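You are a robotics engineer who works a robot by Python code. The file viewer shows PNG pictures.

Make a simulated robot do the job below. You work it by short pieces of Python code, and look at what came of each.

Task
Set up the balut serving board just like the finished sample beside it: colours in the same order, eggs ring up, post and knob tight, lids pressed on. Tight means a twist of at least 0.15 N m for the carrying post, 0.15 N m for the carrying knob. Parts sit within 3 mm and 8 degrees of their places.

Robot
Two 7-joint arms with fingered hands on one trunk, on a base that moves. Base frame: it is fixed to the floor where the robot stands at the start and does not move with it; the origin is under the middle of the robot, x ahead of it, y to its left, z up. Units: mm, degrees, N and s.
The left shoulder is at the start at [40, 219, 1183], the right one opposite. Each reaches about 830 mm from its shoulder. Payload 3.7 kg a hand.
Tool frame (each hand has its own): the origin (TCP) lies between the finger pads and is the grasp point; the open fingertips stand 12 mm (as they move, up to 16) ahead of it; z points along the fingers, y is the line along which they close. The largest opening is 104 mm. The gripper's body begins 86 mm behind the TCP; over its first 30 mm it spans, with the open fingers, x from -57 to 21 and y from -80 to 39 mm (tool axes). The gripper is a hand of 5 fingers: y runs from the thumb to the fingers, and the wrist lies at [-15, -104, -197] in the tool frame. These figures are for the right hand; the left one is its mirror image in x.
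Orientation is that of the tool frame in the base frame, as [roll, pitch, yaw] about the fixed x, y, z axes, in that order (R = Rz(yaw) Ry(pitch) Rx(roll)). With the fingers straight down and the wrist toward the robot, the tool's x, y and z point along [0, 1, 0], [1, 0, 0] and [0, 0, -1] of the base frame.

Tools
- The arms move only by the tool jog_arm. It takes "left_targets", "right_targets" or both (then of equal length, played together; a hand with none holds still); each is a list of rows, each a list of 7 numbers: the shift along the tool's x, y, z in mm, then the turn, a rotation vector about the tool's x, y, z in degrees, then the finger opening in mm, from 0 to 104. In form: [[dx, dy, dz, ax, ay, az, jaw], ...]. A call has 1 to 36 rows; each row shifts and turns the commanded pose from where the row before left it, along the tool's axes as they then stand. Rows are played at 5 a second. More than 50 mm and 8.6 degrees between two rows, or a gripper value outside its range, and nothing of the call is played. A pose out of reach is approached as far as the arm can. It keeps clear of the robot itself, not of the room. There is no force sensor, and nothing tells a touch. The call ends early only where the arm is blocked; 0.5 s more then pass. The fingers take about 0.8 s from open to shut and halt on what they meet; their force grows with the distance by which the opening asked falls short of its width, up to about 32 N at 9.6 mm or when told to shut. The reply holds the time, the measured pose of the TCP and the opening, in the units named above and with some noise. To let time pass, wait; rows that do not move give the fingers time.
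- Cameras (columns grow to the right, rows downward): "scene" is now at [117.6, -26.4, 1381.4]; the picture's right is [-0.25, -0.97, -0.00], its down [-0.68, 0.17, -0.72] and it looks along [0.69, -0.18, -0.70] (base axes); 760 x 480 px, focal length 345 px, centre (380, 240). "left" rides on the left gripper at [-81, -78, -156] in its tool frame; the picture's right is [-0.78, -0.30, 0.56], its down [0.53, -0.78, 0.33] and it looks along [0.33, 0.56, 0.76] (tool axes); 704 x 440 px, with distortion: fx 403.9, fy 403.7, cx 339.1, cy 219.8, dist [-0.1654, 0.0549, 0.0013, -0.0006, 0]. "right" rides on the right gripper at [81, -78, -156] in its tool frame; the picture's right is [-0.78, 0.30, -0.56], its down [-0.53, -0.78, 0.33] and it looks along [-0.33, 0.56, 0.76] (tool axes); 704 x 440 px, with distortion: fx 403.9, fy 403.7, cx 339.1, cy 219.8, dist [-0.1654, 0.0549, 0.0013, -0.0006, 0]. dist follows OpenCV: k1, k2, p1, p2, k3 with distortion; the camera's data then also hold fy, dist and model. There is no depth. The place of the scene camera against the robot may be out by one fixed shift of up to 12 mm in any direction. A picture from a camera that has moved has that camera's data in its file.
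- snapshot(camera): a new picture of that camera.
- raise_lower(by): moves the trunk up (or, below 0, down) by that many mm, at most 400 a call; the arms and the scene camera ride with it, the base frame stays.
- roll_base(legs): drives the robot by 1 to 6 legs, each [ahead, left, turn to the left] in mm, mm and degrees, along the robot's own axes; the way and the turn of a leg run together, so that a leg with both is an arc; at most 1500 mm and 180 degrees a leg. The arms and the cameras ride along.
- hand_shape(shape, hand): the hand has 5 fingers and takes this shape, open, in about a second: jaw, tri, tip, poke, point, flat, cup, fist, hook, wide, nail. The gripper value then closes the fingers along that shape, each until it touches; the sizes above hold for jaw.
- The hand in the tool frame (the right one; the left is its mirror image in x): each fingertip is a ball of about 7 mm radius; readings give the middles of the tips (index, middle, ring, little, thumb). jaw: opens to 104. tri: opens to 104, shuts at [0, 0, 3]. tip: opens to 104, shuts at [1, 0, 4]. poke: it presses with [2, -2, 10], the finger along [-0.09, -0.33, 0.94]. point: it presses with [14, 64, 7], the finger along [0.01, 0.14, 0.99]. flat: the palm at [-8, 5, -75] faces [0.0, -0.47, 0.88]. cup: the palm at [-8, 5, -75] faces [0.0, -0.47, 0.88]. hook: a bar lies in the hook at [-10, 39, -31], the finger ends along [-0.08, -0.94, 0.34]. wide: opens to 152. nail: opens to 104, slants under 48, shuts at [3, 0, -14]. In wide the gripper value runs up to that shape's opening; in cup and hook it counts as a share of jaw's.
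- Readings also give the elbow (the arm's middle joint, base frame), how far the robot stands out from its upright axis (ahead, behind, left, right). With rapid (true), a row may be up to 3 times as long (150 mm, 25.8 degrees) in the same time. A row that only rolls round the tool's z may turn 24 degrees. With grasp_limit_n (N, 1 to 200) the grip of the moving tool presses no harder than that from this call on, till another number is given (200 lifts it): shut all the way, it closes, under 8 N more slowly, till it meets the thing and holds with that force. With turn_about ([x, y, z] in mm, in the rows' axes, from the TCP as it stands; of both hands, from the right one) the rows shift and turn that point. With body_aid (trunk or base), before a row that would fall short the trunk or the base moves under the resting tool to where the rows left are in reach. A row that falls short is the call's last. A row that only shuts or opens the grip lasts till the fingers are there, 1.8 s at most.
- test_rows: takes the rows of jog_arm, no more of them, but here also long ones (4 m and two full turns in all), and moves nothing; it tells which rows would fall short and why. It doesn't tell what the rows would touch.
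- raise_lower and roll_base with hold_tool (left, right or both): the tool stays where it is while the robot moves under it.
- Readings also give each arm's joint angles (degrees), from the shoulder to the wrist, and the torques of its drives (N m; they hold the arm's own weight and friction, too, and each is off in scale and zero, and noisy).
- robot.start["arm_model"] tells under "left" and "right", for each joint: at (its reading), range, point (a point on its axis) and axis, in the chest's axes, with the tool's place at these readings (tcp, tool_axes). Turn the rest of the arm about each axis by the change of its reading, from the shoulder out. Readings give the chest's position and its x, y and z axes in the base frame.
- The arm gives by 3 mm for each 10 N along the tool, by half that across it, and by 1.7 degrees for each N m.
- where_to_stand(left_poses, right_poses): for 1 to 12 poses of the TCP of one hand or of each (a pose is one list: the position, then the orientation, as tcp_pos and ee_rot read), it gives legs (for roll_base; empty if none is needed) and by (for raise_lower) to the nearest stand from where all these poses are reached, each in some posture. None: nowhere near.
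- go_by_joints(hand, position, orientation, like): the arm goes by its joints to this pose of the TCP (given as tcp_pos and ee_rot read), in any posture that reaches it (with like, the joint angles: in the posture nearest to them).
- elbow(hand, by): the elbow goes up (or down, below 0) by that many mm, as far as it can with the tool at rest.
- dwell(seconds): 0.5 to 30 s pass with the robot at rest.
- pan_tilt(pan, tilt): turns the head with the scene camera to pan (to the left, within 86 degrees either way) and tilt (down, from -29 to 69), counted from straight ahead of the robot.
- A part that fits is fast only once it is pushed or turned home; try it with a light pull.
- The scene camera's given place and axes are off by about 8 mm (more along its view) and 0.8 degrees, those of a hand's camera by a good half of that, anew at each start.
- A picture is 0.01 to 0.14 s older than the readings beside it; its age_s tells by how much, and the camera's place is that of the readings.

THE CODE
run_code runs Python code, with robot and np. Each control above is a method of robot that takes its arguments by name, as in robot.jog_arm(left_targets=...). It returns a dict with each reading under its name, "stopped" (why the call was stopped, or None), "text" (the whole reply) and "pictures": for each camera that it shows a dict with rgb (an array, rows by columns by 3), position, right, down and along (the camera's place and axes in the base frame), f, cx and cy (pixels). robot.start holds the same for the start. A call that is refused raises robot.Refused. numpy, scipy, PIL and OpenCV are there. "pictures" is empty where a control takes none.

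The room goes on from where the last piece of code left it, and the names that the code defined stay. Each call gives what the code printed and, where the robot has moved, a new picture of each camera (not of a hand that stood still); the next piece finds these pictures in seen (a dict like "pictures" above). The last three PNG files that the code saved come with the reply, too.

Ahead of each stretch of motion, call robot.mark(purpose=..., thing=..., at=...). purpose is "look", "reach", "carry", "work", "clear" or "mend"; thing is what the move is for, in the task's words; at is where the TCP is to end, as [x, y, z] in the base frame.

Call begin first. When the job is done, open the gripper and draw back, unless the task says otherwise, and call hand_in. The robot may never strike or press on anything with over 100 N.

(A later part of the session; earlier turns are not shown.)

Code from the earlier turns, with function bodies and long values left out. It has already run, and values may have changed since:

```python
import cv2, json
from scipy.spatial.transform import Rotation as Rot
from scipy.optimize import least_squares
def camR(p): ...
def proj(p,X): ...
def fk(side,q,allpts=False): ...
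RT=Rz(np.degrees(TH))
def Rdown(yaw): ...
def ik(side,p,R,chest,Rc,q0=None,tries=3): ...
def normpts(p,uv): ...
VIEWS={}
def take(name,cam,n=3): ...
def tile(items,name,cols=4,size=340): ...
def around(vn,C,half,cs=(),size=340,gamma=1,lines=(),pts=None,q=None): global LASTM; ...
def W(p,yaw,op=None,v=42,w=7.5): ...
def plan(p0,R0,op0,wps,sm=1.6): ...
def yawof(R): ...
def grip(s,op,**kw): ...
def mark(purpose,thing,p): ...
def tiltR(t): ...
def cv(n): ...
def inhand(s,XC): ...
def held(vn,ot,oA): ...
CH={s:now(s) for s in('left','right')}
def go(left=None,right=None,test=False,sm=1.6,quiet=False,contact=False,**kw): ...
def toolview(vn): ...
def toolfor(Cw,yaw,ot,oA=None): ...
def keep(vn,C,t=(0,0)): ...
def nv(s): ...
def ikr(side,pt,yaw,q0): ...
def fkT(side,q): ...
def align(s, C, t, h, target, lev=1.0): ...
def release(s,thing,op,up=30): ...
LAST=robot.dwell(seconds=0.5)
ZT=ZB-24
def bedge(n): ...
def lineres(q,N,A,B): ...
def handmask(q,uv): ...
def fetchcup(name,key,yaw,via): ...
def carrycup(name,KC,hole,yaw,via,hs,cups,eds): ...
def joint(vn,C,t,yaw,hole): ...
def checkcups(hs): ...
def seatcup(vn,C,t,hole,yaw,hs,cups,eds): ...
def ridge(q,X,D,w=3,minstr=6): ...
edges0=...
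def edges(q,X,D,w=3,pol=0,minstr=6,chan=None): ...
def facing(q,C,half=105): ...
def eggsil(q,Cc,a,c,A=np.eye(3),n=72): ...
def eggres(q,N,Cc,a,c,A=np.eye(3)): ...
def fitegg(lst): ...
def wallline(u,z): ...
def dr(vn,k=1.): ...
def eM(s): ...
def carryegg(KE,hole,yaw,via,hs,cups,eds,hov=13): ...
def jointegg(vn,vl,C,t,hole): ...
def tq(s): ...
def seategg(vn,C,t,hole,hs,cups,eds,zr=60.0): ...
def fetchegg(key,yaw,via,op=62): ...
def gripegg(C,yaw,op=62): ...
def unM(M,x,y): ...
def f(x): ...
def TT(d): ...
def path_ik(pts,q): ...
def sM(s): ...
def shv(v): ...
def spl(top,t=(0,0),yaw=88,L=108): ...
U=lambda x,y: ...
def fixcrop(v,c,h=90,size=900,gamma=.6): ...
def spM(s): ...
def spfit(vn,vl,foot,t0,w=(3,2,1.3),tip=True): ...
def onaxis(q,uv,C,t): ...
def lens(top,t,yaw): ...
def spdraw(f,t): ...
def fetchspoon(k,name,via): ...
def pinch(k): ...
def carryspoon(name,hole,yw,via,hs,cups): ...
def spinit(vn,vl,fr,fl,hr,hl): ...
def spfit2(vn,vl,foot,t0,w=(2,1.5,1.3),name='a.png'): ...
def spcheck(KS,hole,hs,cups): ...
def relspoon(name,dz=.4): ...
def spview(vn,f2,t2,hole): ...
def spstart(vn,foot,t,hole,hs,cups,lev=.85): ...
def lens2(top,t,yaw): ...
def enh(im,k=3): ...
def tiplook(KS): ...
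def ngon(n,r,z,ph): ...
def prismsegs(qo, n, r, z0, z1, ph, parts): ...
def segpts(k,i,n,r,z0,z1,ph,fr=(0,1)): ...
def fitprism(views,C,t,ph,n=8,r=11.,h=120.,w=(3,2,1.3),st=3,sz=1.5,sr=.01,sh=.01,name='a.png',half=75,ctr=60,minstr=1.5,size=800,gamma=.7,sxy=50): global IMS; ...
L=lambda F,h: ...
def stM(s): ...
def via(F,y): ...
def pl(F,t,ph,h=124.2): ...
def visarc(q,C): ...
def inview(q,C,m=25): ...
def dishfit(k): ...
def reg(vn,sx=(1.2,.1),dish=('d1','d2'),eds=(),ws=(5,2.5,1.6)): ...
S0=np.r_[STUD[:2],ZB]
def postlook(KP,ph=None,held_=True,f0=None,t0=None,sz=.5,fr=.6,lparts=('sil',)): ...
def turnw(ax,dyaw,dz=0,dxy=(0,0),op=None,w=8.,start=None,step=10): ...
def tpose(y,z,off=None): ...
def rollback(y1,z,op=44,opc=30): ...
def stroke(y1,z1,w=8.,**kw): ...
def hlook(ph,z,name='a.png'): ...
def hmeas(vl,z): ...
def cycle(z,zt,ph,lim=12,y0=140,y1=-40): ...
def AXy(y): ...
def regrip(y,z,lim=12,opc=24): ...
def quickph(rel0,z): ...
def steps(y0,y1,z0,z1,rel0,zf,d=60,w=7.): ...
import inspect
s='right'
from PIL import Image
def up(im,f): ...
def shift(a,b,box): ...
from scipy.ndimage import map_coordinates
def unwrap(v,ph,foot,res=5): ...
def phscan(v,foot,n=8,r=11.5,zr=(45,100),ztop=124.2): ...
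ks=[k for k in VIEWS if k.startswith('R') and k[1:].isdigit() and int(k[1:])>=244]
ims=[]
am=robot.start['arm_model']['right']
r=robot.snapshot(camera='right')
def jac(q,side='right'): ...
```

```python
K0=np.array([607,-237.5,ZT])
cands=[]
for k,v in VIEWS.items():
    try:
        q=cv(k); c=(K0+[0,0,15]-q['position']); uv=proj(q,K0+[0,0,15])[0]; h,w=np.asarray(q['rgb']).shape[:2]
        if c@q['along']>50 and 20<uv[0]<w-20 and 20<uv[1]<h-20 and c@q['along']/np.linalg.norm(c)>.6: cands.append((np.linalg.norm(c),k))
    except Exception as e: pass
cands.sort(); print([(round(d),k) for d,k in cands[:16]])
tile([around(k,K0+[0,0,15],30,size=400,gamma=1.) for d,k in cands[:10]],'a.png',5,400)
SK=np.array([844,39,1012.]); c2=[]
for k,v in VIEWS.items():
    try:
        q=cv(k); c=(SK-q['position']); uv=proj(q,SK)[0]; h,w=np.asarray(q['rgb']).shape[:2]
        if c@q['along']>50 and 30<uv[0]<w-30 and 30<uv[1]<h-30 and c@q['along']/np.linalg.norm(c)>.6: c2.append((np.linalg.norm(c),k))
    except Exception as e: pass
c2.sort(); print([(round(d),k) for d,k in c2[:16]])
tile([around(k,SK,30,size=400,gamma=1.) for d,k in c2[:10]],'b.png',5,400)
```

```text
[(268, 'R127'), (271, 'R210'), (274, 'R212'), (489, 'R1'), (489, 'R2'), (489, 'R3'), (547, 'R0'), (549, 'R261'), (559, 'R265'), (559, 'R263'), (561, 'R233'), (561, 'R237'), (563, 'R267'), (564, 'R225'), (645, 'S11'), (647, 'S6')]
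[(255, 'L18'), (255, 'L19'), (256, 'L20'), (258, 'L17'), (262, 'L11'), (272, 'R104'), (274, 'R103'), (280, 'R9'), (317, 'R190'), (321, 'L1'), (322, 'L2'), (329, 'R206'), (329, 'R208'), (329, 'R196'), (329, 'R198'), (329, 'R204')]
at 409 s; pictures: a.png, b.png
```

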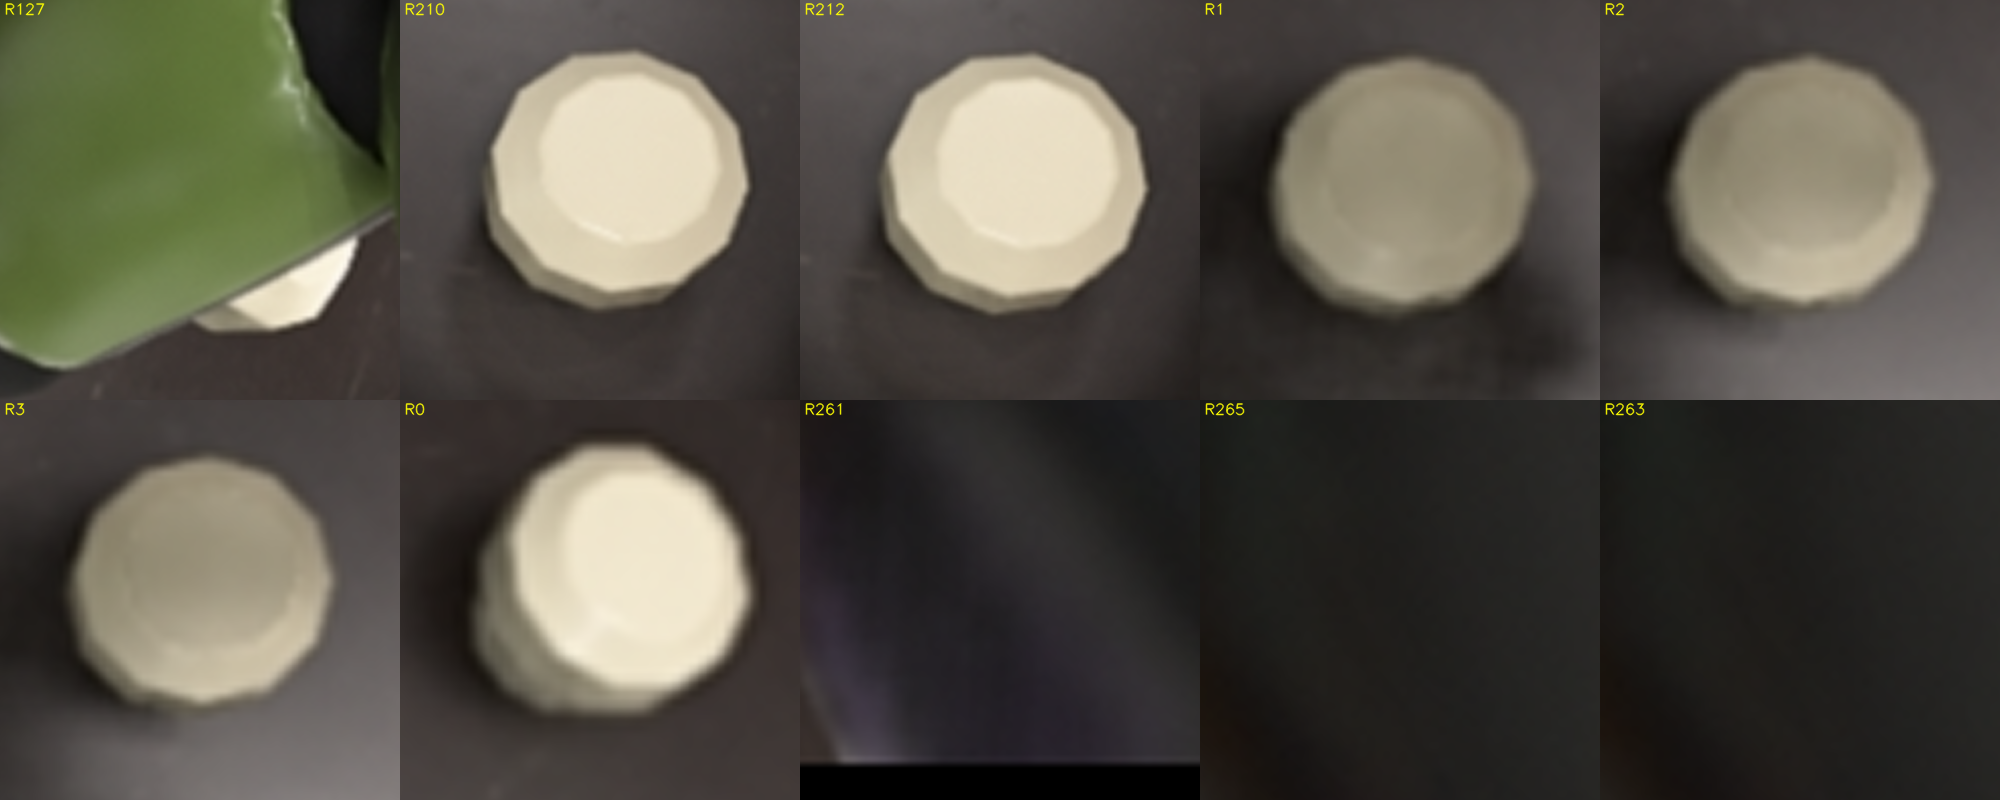

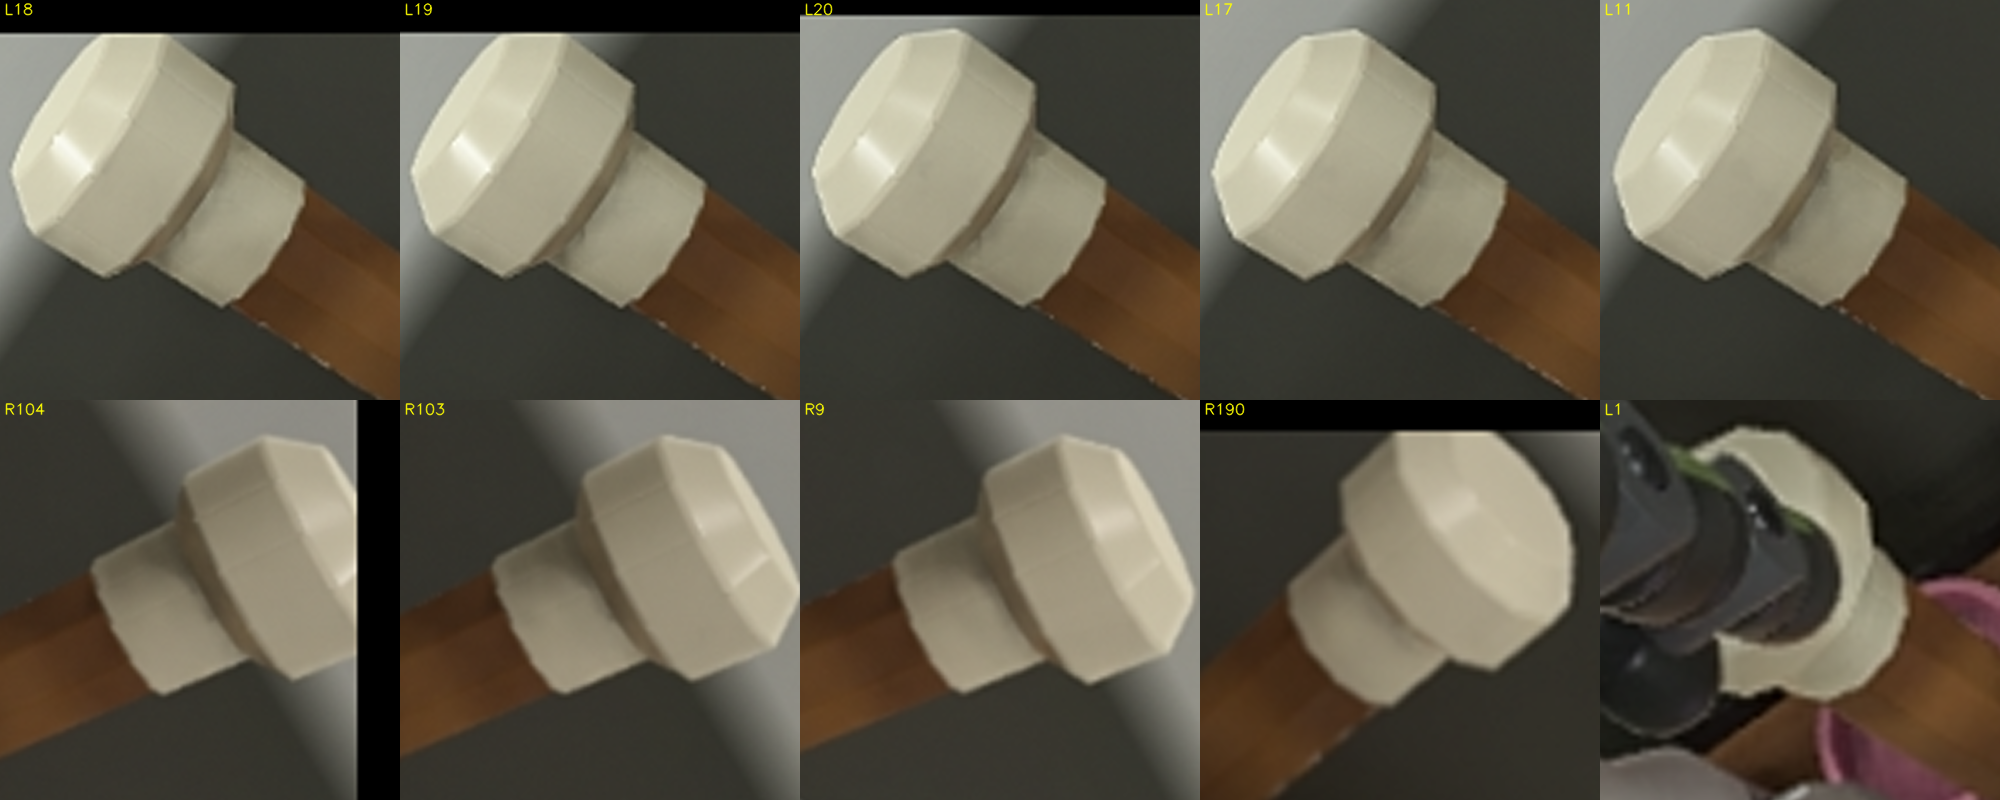

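```python
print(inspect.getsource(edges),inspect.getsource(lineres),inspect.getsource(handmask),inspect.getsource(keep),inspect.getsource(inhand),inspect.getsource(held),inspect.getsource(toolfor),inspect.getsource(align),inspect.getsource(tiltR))
from scipy.spatial import ConvexHull
def kverts(x,sh):
    rn,rh,rt,z1,z2,z3,z4=sh; ph=x[5]
    V=np.concatenate([ngon(12,r,z,ph)[:12] for r,z in((rn,0),(rn,z1),(rh,z2),(rh,z3),(rt,z4))])
    return V@tiltR(x[3:5]).T+x[:3]
def kedges(q,x,sh,inner=True):
    V=kverts(x,sh); c=(V-q['position'])@camR(q); P=c[:,:2]/c[:,2:]; E=[]
    Hh=ConvexHull(P[12:]); Hn=ConvexHull(P[:24])
    hv=Hh.vertices+12; E+=[(a,b,'h') for a,b in zip(hv,np.roll(hv,-1)) if not(a<24 and b<24)]
    hv=Hn.vertices; E+=[(a,b,'n') for a,b in zip(hv,np.roll(hv,-1)) if not(a>=12 and b>=12)]
    if inner:
        S={frozenset(e[:2]) for e in E}
        for i in range(12):
            j=(i+1)%12; nrm=np.cross(V[24+j]-V[24+i],V[36+i]-V[24+i]); d=q['position']-V[24+i]
            if nrm@d/np.linalg.norm(nrm)/np.linalg.norm(d)>.2 and frozenset((36+i,36+j)) not in S: E.append((36+i,36+j,'i'))
    return E,V,Hh
def fitknob(views,x,sh,w=(3,2,1.3),sx=(50,50,50,3,3,30),ssh=.01,name='a.png',minstr=2,size=500,half=30,inner=True,mask=None,gamma=1.):
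    x0=np.r_[x,sh]; z=x0.copy(); sg=np.r_[sx,np.full(7,ssh)]
    for ww in w:
        O=[]
        for vi,q in enumerate(views):
            E,V,Hh=kedges(q,z[:6],z[6:],inner)
            for a,b,k in E:
                X=V[a]+(V[b]-V[a])*np.linspace(.18,.82,6)[:,None]
                if k=='n':
                    c=(X-q['position'])@camR(q); P=c[:,:2]/c[:,2:]; X=X[(P@Hh.equations[:,:2].T+Hh.equations[:,2]).max(1)>.004]
                if len(X) and mask is not None: X=X[mask(q,X)]
                if not len(X): continue
                d=np.cross(V[b]-V[a],V[a]-q['position']); d/=np.linalg.norm(d)
                if d@(V[a]-V.mean(0))<0: d=-d
                uv,_=edges(q,X,np.tile(d,(len(X),1)),ww,-1 if k!='i' else 0,minstr)
                if len(uv): O.append((vi,a,b,normpts(q,uv),uv))
        def f(z):
            V=kverts(z[:6],z[6:]); e=np.concatenate([lineres(views[vi],N,V[a],V[b]) for vi,a,b,N,_ in O])/.6
            return np.r_[np.sign(e)*np.sqrt(.4*np.log1p(e*e/.4)),(z-x0)/sg]
        so=least_squares(f,z); z=so.x
    with np.printoptions(precision=2,suppress=True): print(' knob',z[:6],'shape',z[6:] if ssh>.05 else '','sd',np.sqrt(np.diag(np.linalg.pinv(so.jac.T@so.jac)))[:6],'n',len(so.fun),'med %.2f'%(np.median(abs(so.fun))*.6))
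    ims=[]
    for vi,q in enumerate(views):
        E,V,_=kedges(q,z[:6],z[6:],inner); im=around('',V.mean(0),half,lines=[V[[a,b]] for a,b,k in E],q=q,size=size,gamma=gamma)
        for v2,a,b,N,uv in O:
            if v2==vi:
                for p in uv*LASTM[0,0]+LASTM[:,2]: cv2.circle(im,(int(round(p[0])),int(round(p[1]))),1,(255,0,255),-1)
        ims.append(im)
    global IMS; IMS=ims
    if name: tile(ims,name,min(2000//size,len(ims)),size)
    return z[:6],z[6:]
sh0=np.array([11,16.8,12,13.5,16,29,34.])
best=None
for ph in (0,10,20):
    xs,shs=fitknob([cv(k) for k in('L17','L11','R9','R103')],np.r_[844,39,999.5,0,0,ph],sh0,w=(8,5,3,2,1.3),ssh=2,sx=(5,5,5,1,1,30),name='k%d.png'%ph)
```

```text
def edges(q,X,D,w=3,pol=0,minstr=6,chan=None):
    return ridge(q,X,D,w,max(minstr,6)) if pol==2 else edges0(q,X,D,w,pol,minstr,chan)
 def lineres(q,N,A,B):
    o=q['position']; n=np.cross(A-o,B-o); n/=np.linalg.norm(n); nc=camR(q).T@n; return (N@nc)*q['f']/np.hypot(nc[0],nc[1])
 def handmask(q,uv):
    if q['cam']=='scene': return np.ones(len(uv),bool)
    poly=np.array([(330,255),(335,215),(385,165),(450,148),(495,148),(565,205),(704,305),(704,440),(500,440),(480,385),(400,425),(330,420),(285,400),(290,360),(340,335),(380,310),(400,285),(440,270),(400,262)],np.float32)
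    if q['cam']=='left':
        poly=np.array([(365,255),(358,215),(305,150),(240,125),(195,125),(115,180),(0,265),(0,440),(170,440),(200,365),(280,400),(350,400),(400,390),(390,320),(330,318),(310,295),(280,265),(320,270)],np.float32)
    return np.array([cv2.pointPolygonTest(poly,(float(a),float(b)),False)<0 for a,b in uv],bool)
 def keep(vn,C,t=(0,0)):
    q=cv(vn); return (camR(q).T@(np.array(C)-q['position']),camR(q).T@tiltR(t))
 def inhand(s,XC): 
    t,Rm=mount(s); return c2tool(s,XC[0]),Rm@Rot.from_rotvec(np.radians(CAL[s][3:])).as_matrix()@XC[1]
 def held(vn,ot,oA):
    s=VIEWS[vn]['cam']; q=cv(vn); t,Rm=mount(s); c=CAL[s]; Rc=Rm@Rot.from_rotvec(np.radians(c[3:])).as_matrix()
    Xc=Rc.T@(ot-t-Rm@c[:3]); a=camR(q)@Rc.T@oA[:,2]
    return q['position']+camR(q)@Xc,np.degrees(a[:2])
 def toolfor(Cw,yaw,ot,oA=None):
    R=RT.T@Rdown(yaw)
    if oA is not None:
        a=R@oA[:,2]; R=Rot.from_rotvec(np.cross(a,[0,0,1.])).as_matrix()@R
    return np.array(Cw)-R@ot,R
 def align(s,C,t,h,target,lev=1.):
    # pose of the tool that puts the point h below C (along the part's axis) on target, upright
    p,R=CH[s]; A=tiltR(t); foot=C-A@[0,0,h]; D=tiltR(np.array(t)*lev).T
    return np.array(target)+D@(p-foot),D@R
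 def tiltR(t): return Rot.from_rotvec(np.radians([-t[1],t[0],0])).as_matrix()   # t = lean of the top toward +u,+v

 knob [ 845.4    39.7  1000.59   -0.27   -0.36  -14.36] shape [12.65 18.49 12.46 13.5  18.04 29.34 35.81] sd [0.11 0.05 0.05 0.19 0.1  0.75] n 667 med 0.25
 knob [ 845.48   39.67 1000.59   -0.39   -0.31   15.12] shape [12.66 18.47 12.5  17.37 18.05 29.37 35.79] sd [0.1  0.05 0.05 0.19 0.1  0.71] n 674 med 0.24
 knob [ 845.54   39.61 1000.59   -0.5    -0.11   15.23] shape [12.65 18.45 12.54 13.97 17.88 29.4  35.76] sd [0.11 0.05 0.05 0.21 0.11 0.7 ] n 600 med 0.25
at 409 s; pictures: k0.png, k10.png, k20.png
```

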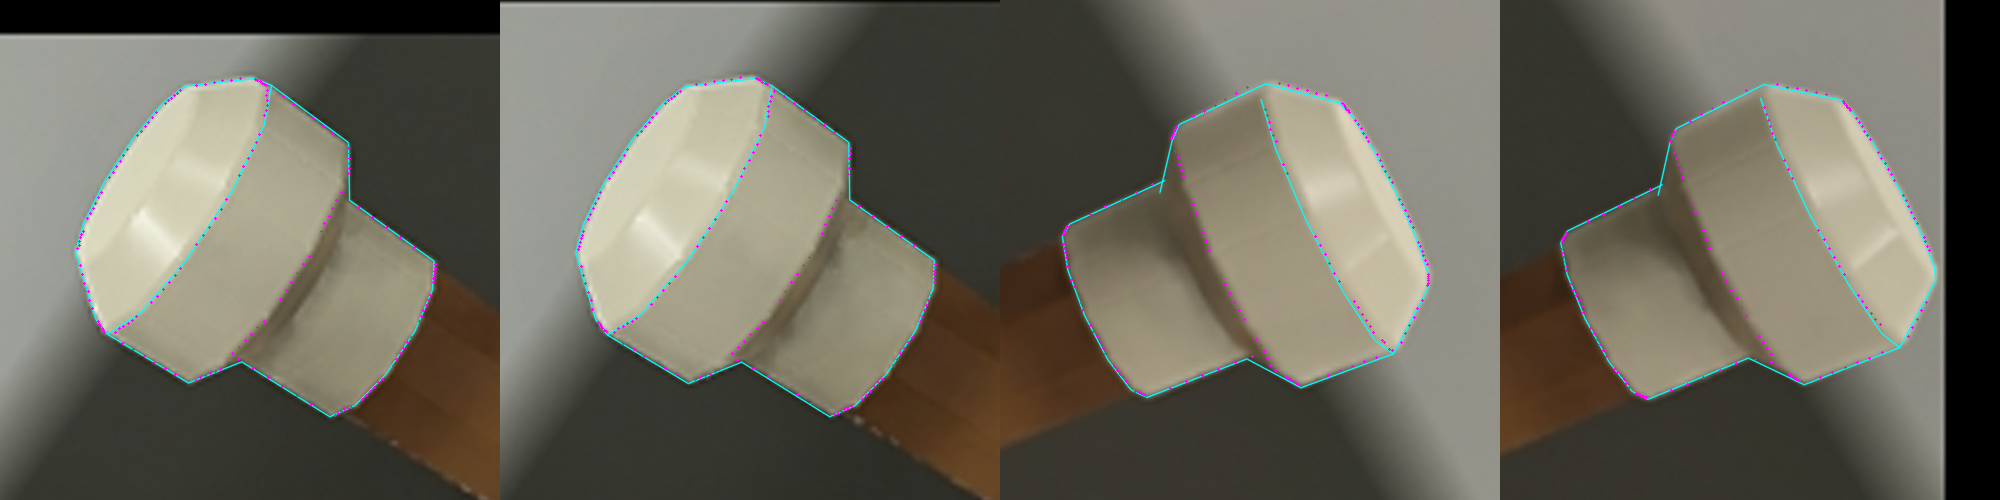

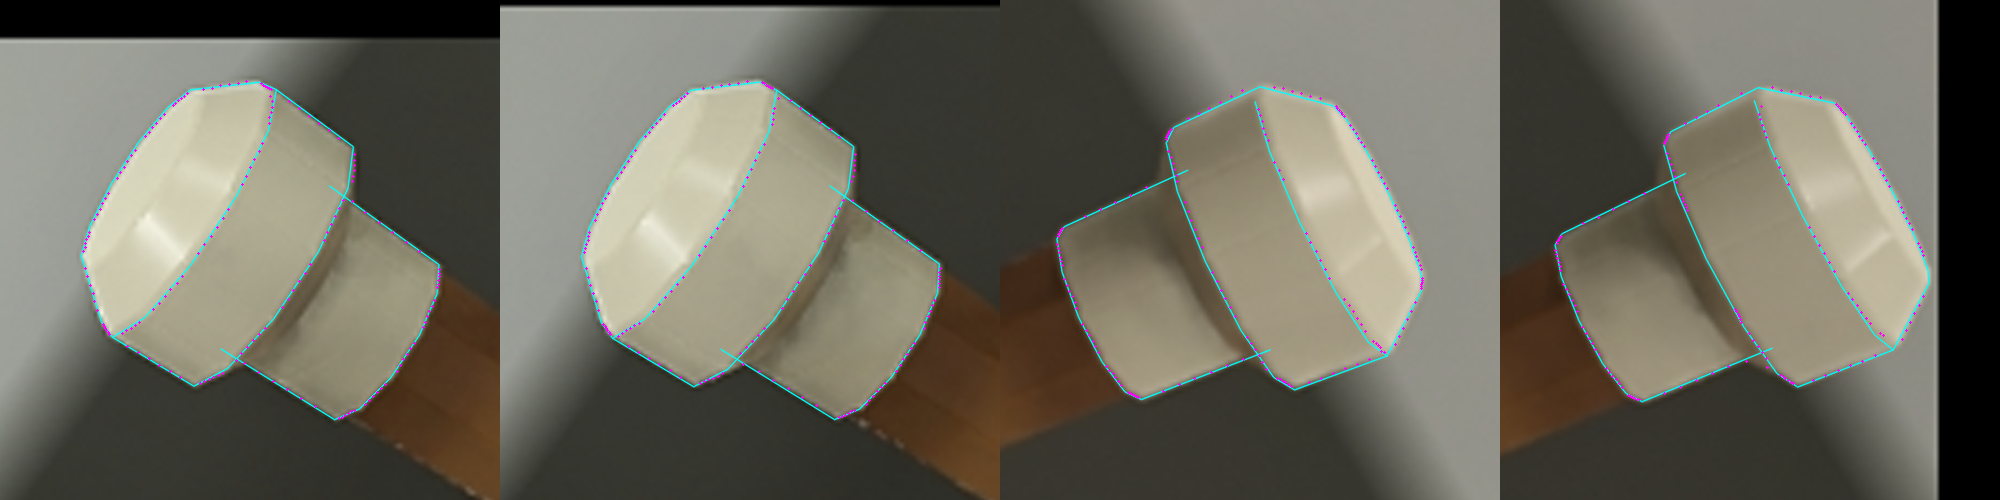

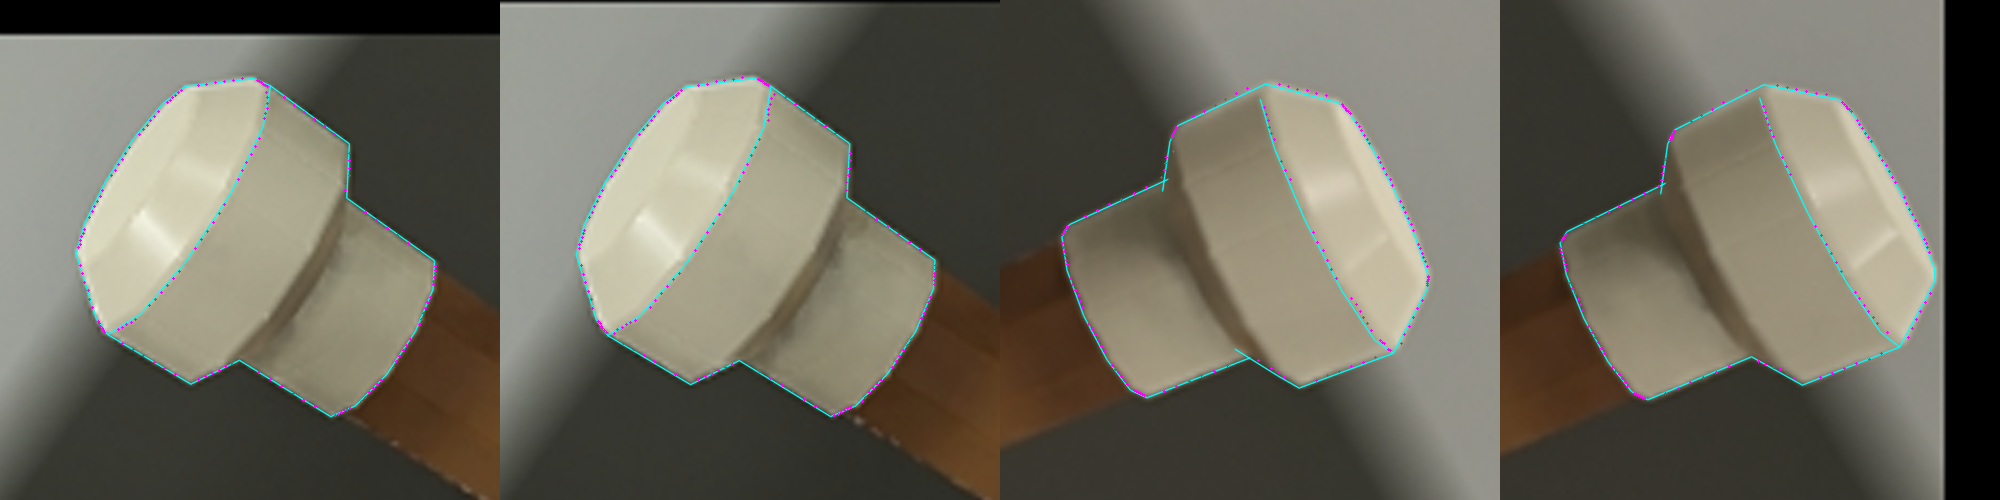

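```python
KSH=np.array([12.65,18.45,12.5,13.7,18.,29.4,35.8])
for ph in (0,15):
    xk,_=fitknob([cv(k) for k in('R210','R212','R0','R2')],np.r_[607,-237.5,ZT,0,0,ph],KSH,w=(6,4,2.5,1.5),sx=(5,5,2,.1,.1,30),name='a.png')
    xk2,_=fitknob([cv(k) for k in('R210','R212')],np.r_[607,-237.5,ZT,0,0,ph],KSH,w=(6,4,2.5,1.5),sx=(5,5,.3,.1,.1,30),name='b.png')
print(toolview('R210')[0],yawof(toolview('R210')[1]),toolview('R212')[0],yawof(toolview('R212')[1]))
q=np.array(LAST['right_joint angles'],float)
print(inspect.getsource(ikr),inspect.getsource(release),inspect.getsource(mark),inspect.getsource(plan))
for yk in (0,30,60,90):
    print('--',yk); path_ik([((630,110,1050),68),((615,-60,1030),(68+yk)/2),((607,-237,930),yk),((607,-237,878),yk),((615,-150,1030),(2*yk+140)/3),((642,129,1050),140)],q)
sc=np.asarray(seen['scene']['rgb']); Image.fromarray(up(sc[180:400,380:680],5)).save('c.png')
```

```text
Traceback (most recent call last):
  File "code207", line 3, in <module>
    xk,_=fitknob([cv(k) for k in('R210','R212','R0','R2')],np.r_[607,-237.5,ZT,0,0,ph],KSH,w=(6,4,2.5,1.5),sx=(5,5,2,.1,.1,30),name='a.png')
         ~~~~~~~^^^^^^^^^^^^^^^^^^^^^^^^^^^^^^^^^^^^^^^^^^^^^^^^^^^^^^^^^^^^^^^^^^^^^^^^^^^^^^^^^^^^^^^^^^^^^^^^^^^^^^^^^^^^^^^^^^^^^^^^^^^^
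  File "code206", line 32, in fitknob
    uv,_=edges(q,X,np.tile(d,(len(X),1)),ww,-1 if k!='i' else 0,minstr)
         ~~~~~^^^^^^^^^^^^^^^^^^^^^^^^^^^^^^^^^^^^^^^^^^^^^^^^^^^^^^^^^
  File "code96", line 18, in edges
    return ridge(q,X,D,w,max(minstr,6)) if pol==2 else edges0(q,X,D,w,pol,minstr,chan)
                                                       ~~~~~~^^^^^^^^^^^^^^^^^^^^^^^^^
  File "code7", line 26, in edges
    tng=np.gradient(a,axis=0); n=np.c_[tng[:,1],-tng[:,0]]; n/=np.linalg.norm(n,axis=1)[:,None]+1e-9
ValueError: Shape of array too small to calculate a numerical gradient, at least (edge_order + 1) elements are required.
at 409 s; pictures: none, as the robot has not moved
```

```python
_edges_old=edges
def edges(q,X,D,w=3,pol=0,minstr=6,chan=None):
    if len(X)<2: return np.zeros((0,2)),np.zeros(0,int)
    return ridge(q,X,D,w,max(minstr,6)) if pol==2 else edges0(q,X,D,w,pol,minstr,chan)
for ph in (0,15):
    xk,_=fitknob([cv(k) for k in('R210','R212','R0','R2')],np.r_[607,-237.5,ZT,0,0,ph],KSH,w=(6,4,2.5,1.5),sx=(5,5,2,.1,.1,30),name='a.png')
    xk2,_=fitknob([cv(k) for k in('R210','R212')],np.r_[607,-237.5,ZT,0,0,ph],KSH,w=(6,4,2.5,1.5),sx=(5,5,.3,.1,.1,30),name='b.png')
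print(toolview('R210')[0],yawof(toolview('R210')[1]),toolview('R212')[0],yawof(toolview('R212')[1]))
q=np.array(LAST['right_joint angles'],float)
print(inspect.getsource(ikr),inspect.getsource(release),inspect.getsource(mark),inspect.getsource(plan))
for yk in (0,30,60,90):
    print('--',yk); path_ik([((630,110,1050),68),((615,-60,1030),(68+yk)/2),((607,-237,930),yk),((607,-237,878),yk),((615,-150,1030),(2*yk+140)/3),((642,129,1050),140)],q)
sc=np.asarray(seen['scene']['rgb']); Image.fromarray(up(sc[180:400,380:680],5)).save('c.png')
```

```text
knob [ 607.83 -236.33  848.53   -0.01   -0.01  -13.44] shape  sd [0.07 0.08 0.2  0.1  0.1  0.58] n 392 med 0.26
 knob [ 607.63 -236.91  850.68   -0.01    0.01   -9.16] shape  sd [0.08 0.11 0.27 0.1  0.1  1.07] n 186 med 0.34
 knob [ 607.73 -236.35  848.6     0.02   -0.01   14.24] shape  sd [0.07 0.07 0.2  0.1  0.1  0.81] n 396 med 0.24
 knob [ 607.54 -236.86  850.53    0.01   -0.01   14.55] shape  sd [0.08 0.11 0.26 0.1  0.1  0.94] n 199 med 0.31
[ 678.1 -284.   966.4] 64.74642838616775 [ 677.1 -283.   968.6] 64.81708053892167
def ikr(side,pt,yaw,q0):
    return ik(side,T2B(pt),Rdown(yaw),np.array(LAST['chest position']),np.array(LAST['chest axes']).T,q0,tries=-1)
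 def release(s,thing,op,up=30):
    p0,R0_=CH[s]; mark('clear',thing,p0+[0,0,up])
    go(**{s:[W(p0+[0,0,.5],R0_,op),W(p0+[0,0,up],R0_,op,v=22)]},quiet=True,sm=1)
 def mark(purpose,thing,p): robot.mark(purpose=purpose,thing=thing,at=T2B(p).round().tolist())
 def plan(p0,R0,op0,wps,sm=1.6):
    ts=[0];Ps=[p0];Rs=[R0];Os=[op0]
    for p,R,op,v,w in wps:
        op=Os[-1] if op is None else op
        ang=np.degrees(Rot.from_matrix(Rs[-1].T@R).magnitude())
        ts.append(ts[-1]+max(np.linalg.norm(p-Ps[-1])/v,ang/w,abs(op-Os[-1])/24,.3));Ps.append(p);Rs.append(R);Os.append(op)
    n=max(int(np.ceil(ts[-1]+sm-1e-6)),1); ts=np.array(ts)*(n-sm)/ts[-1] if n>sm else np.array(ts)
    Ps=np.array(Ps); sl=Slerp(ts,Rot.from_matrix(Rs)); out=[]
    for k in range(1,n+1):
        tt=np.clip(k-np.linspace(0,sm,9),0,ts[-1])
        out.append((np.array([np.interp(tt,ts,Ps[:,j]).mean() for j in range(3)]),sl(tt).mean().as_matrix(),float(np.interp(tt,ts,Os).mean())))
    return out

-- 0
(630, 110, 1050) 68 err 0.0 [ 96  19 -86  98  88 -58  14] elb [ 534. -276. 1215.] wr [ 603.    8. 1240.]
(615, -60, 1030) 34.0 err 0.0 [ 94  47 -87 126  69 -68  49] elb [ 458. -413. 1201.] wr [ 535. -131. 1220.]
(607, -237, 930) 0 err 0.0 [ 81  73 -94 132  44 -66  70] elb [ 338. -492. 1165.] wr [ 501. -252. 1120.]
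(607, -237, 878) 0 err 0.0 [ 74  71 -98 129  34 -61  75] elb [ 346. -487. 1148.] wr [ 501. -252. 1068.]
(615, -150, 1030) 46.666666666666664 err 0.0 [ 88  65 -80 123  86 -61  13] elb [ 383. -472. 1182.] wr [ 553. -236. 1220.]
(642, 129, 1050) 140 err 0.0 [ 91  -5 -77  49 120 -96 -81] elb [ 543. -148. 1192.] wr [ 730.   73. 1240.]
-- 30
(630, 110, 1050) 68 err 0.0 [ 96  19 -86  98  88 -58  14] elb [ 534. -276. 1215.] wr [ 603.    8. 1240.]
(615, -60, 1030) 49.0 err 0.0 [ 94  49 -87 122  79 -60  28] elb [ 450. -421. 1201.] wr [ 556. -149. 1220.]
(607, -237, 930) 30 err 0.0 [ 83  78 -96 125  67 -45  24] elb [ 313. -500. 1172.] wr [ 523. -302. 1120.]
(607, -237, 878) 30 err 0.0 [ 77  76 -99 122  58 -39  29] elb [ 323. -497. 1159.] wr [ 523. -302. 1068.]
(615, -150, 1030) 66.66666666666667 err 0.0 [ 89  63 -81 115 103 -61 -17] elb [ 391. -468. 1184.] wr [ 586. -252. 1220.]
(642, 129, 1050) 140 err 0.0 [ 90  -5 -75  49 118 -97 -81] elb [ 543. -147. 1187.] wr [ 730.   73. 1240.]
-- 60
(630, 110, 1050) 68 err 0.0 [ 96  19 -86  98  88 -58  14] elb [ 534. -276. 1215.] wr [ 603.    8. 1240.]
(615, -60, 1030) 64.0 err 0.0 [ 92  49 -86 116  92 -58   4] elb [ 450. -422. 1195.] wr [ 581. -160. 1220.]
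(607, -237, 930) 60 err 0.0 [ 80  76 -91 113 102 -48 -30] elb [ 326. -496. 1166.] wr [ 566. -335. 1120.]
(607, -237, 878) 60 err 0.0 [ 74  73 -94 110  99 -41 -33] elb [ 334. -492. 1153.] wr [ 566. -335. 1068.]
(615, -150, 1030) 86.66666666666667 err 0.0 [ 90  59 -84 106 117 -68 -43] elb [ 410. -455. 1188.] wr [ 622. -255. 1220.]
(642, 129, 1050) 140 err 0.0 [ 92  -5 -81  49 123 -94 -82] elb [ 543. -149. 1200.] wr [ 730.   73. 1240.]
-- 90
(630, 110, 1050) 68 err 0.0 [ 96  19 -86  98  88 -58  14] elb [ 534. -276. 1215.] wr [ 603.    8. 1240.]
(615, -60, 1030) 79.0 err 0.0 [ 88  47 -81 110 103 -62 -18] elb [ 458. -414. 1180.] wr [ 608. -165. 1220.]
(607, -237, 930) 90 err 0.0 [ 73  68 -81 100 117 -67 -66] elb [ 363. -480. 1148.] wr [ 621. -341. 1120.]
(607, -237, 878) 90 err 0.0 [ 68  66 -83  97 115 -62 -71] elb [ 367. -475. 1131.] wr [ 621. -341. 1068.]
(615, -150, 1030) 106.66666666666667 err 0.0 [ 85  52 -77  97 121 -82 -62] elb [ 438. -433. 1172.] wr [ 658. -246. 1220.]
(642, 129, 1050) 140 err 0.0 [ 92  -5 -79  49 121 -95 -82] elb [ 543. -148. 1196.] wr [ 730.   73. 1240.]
at 409 s; pictures: a.png, b.png, c.png
```

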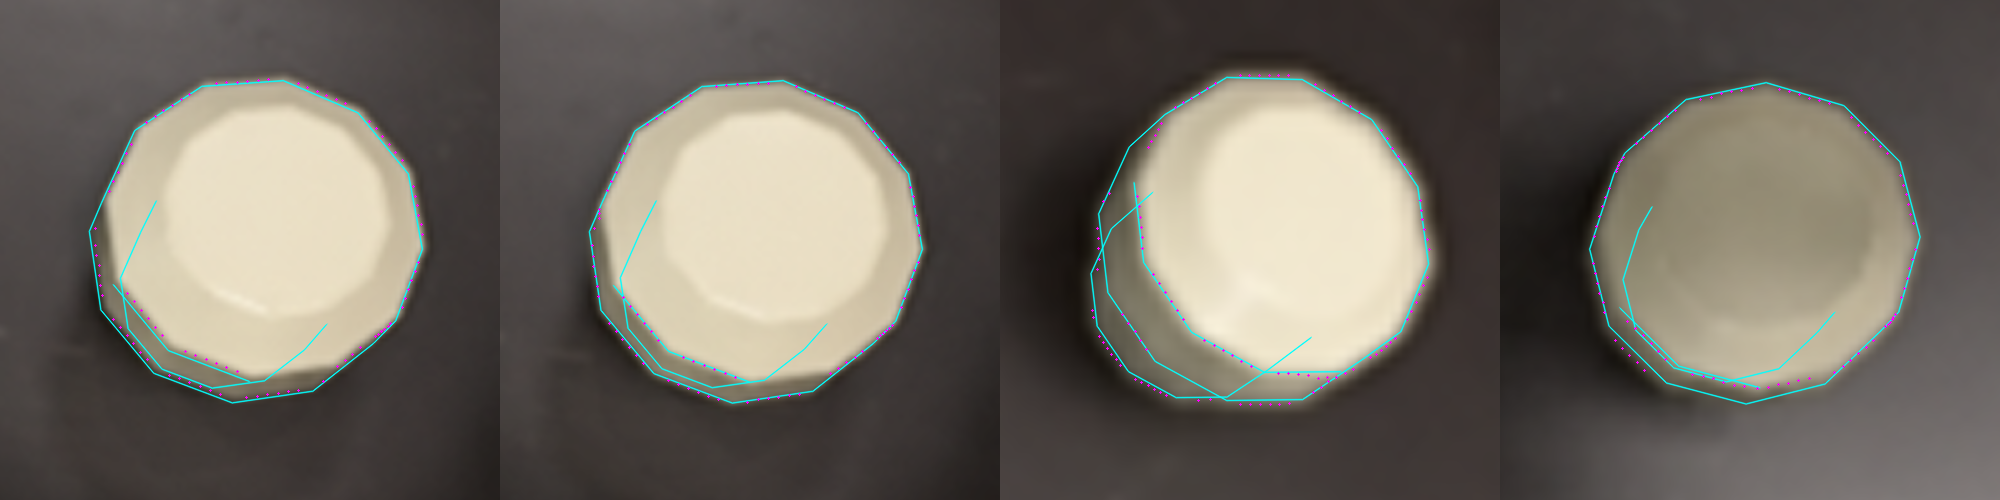

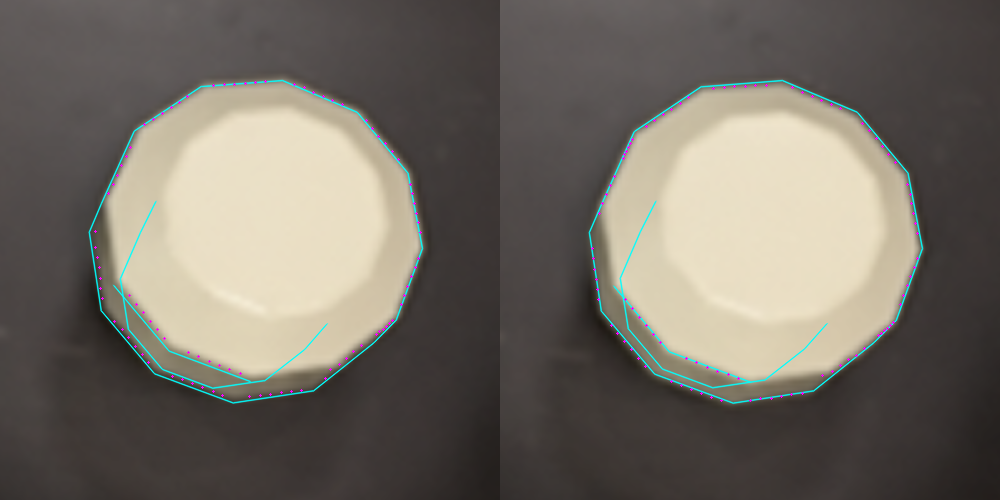

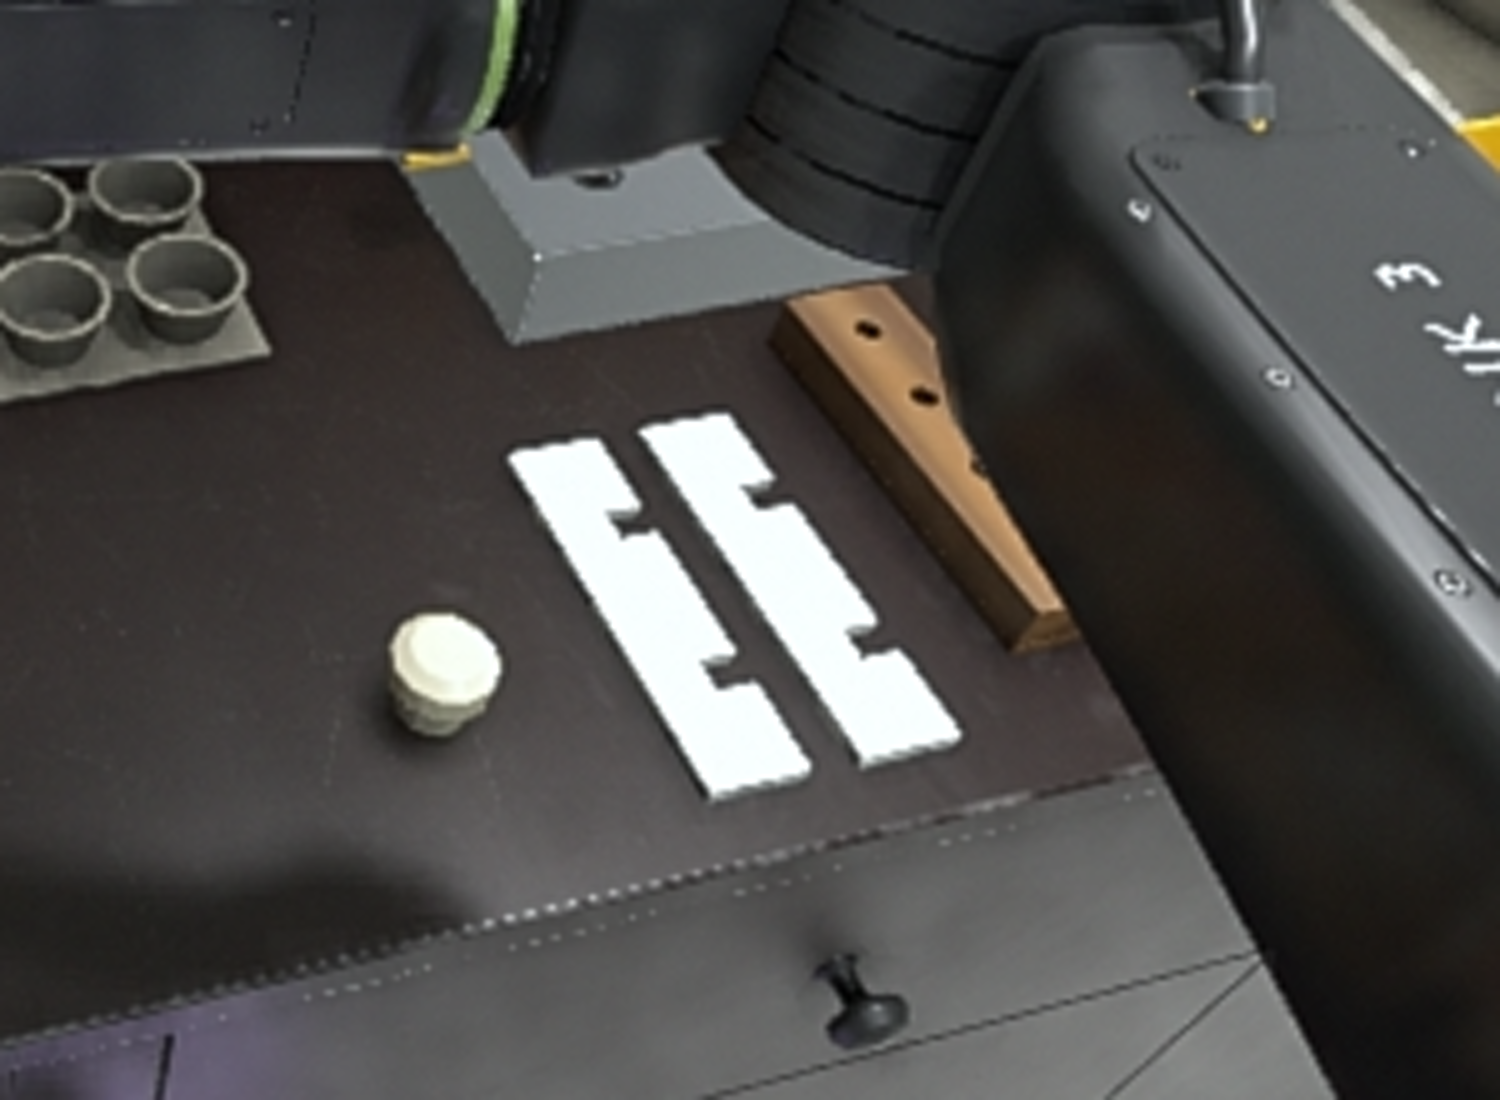

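```python
p0,R0_=CH[s]; KX=np.array([607.6,-236.8,ZT+27.4])
Rk=RT.T@Rdown(75); pk=KX-Rk@np.array([0,1.2,0])+np.array([1.5,.8,-1])
mark('reach','carrying knob',pk)
go(right=[W(p0+[0,0,36],R0_,46,v=26),W([628,60,1040],70,50),W([612,-150,985],74,54),W(pk+[0,0,50],75,54),W(pk+[0,0,26],75,54,v=22)])
vn=nv(s); take(vn,s,3)
def fmask(q,X):
    # hide what lies behind the fingers: dark or green pixels just inside the outline
    return np.ones(len(X),bool)
xk,_=fitknob([cv(vn)],np.r_[607.6,-236.8,ZT,0,0,15],KSH,w=(6,4,2.5,1.5),sx=(5,5,.5,.1,.1,30),name='a.png',size=800,half=40)
tp,tR=toolview(vn); print(tp,yawof(tR),tR.T@(xk[:3]+[0,0,23.7]-tp))
```

```text
right cmd [ 608.8 -237.2  903.3] yaw 75.0 | cam-cmd [-1.5 -0.1  0.5] read-cmd [ 0.3 -0.3  0.1] rot [0.28, 0.25, 0.24] | open 53.2 q [70, 71, -82, 105, 110, -55, -52] elb [346.0, -492.0, 1148.0]
 knob [ 606.21 -236.25  850.01    0.01    0.     14.05] shape  sd [0.15 0.1  0.29 0.1  0.1  0.95] n 133 med 0.11
[ 607.8 -236.8  903.9] 75.23974738834234 [ 1.5  0.  30.2]
at 412 s; pictures: scene, right, a.png
```

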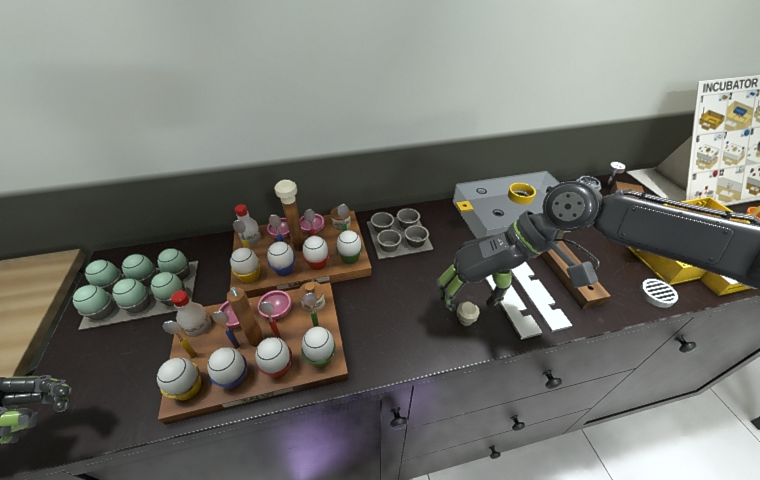

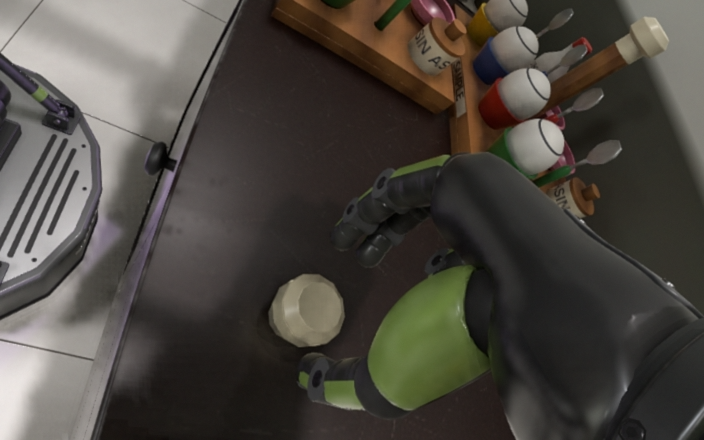

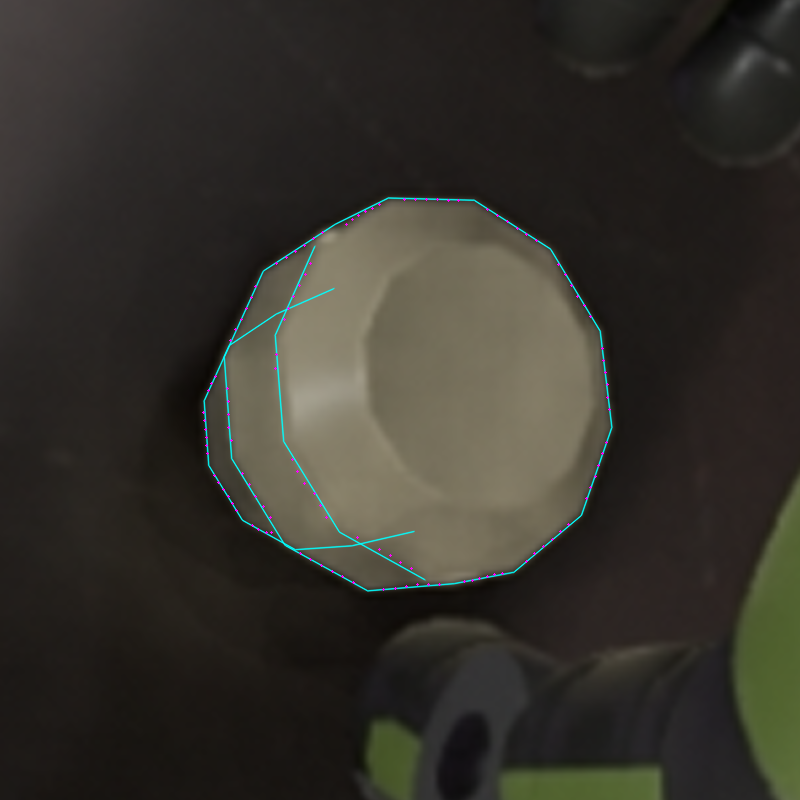

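```python
p0,R0_=CH[s]; pk=p0+R0_@np.array([1.5,-1.0,26.0]); Rk=RT.T@Rdown(74)
mark('reach','carrying knob',pk)
go(right=[W(pk+[0,0,12],Rk,50,v=16),W(pk,Rk,46,v=12)],sm=1,quiet=True)
grip(s,22,grasp_limit_n=12)
def hmask(q,X):
    return np.ones(len(X),bool)
vn=nv(s); take(vn,s,3)
xk,_=fitknob([cv(vn)],xk,KSH,w=(4,2.5,1.5),sx=(5,5,1,1,1,30),name='a.png',size=800,half=40)
tp,tR=toolview(vn); print(tp,yawof(tR),tR.T@(xk[:3]+[0,0,23.7]-tp))
```

```text
right opening 31.4 tips [[9.3, 21.9, 4.2], [-8.8, 21.8, 4.2], [-0.2, -24.2, 2.8]]
 knob [ 606.9  -235.72  848.31    0.02   -0.1    12.85] shape  sd [0.19 0.14 0.29 0.24 0.31 0.95] n 132 med 0.10
[ 607.  -236.3  876.3] 73.98119823190348 [0.2 0.5 4.3]
at 414 s; pictures: scene, right, a.png
```

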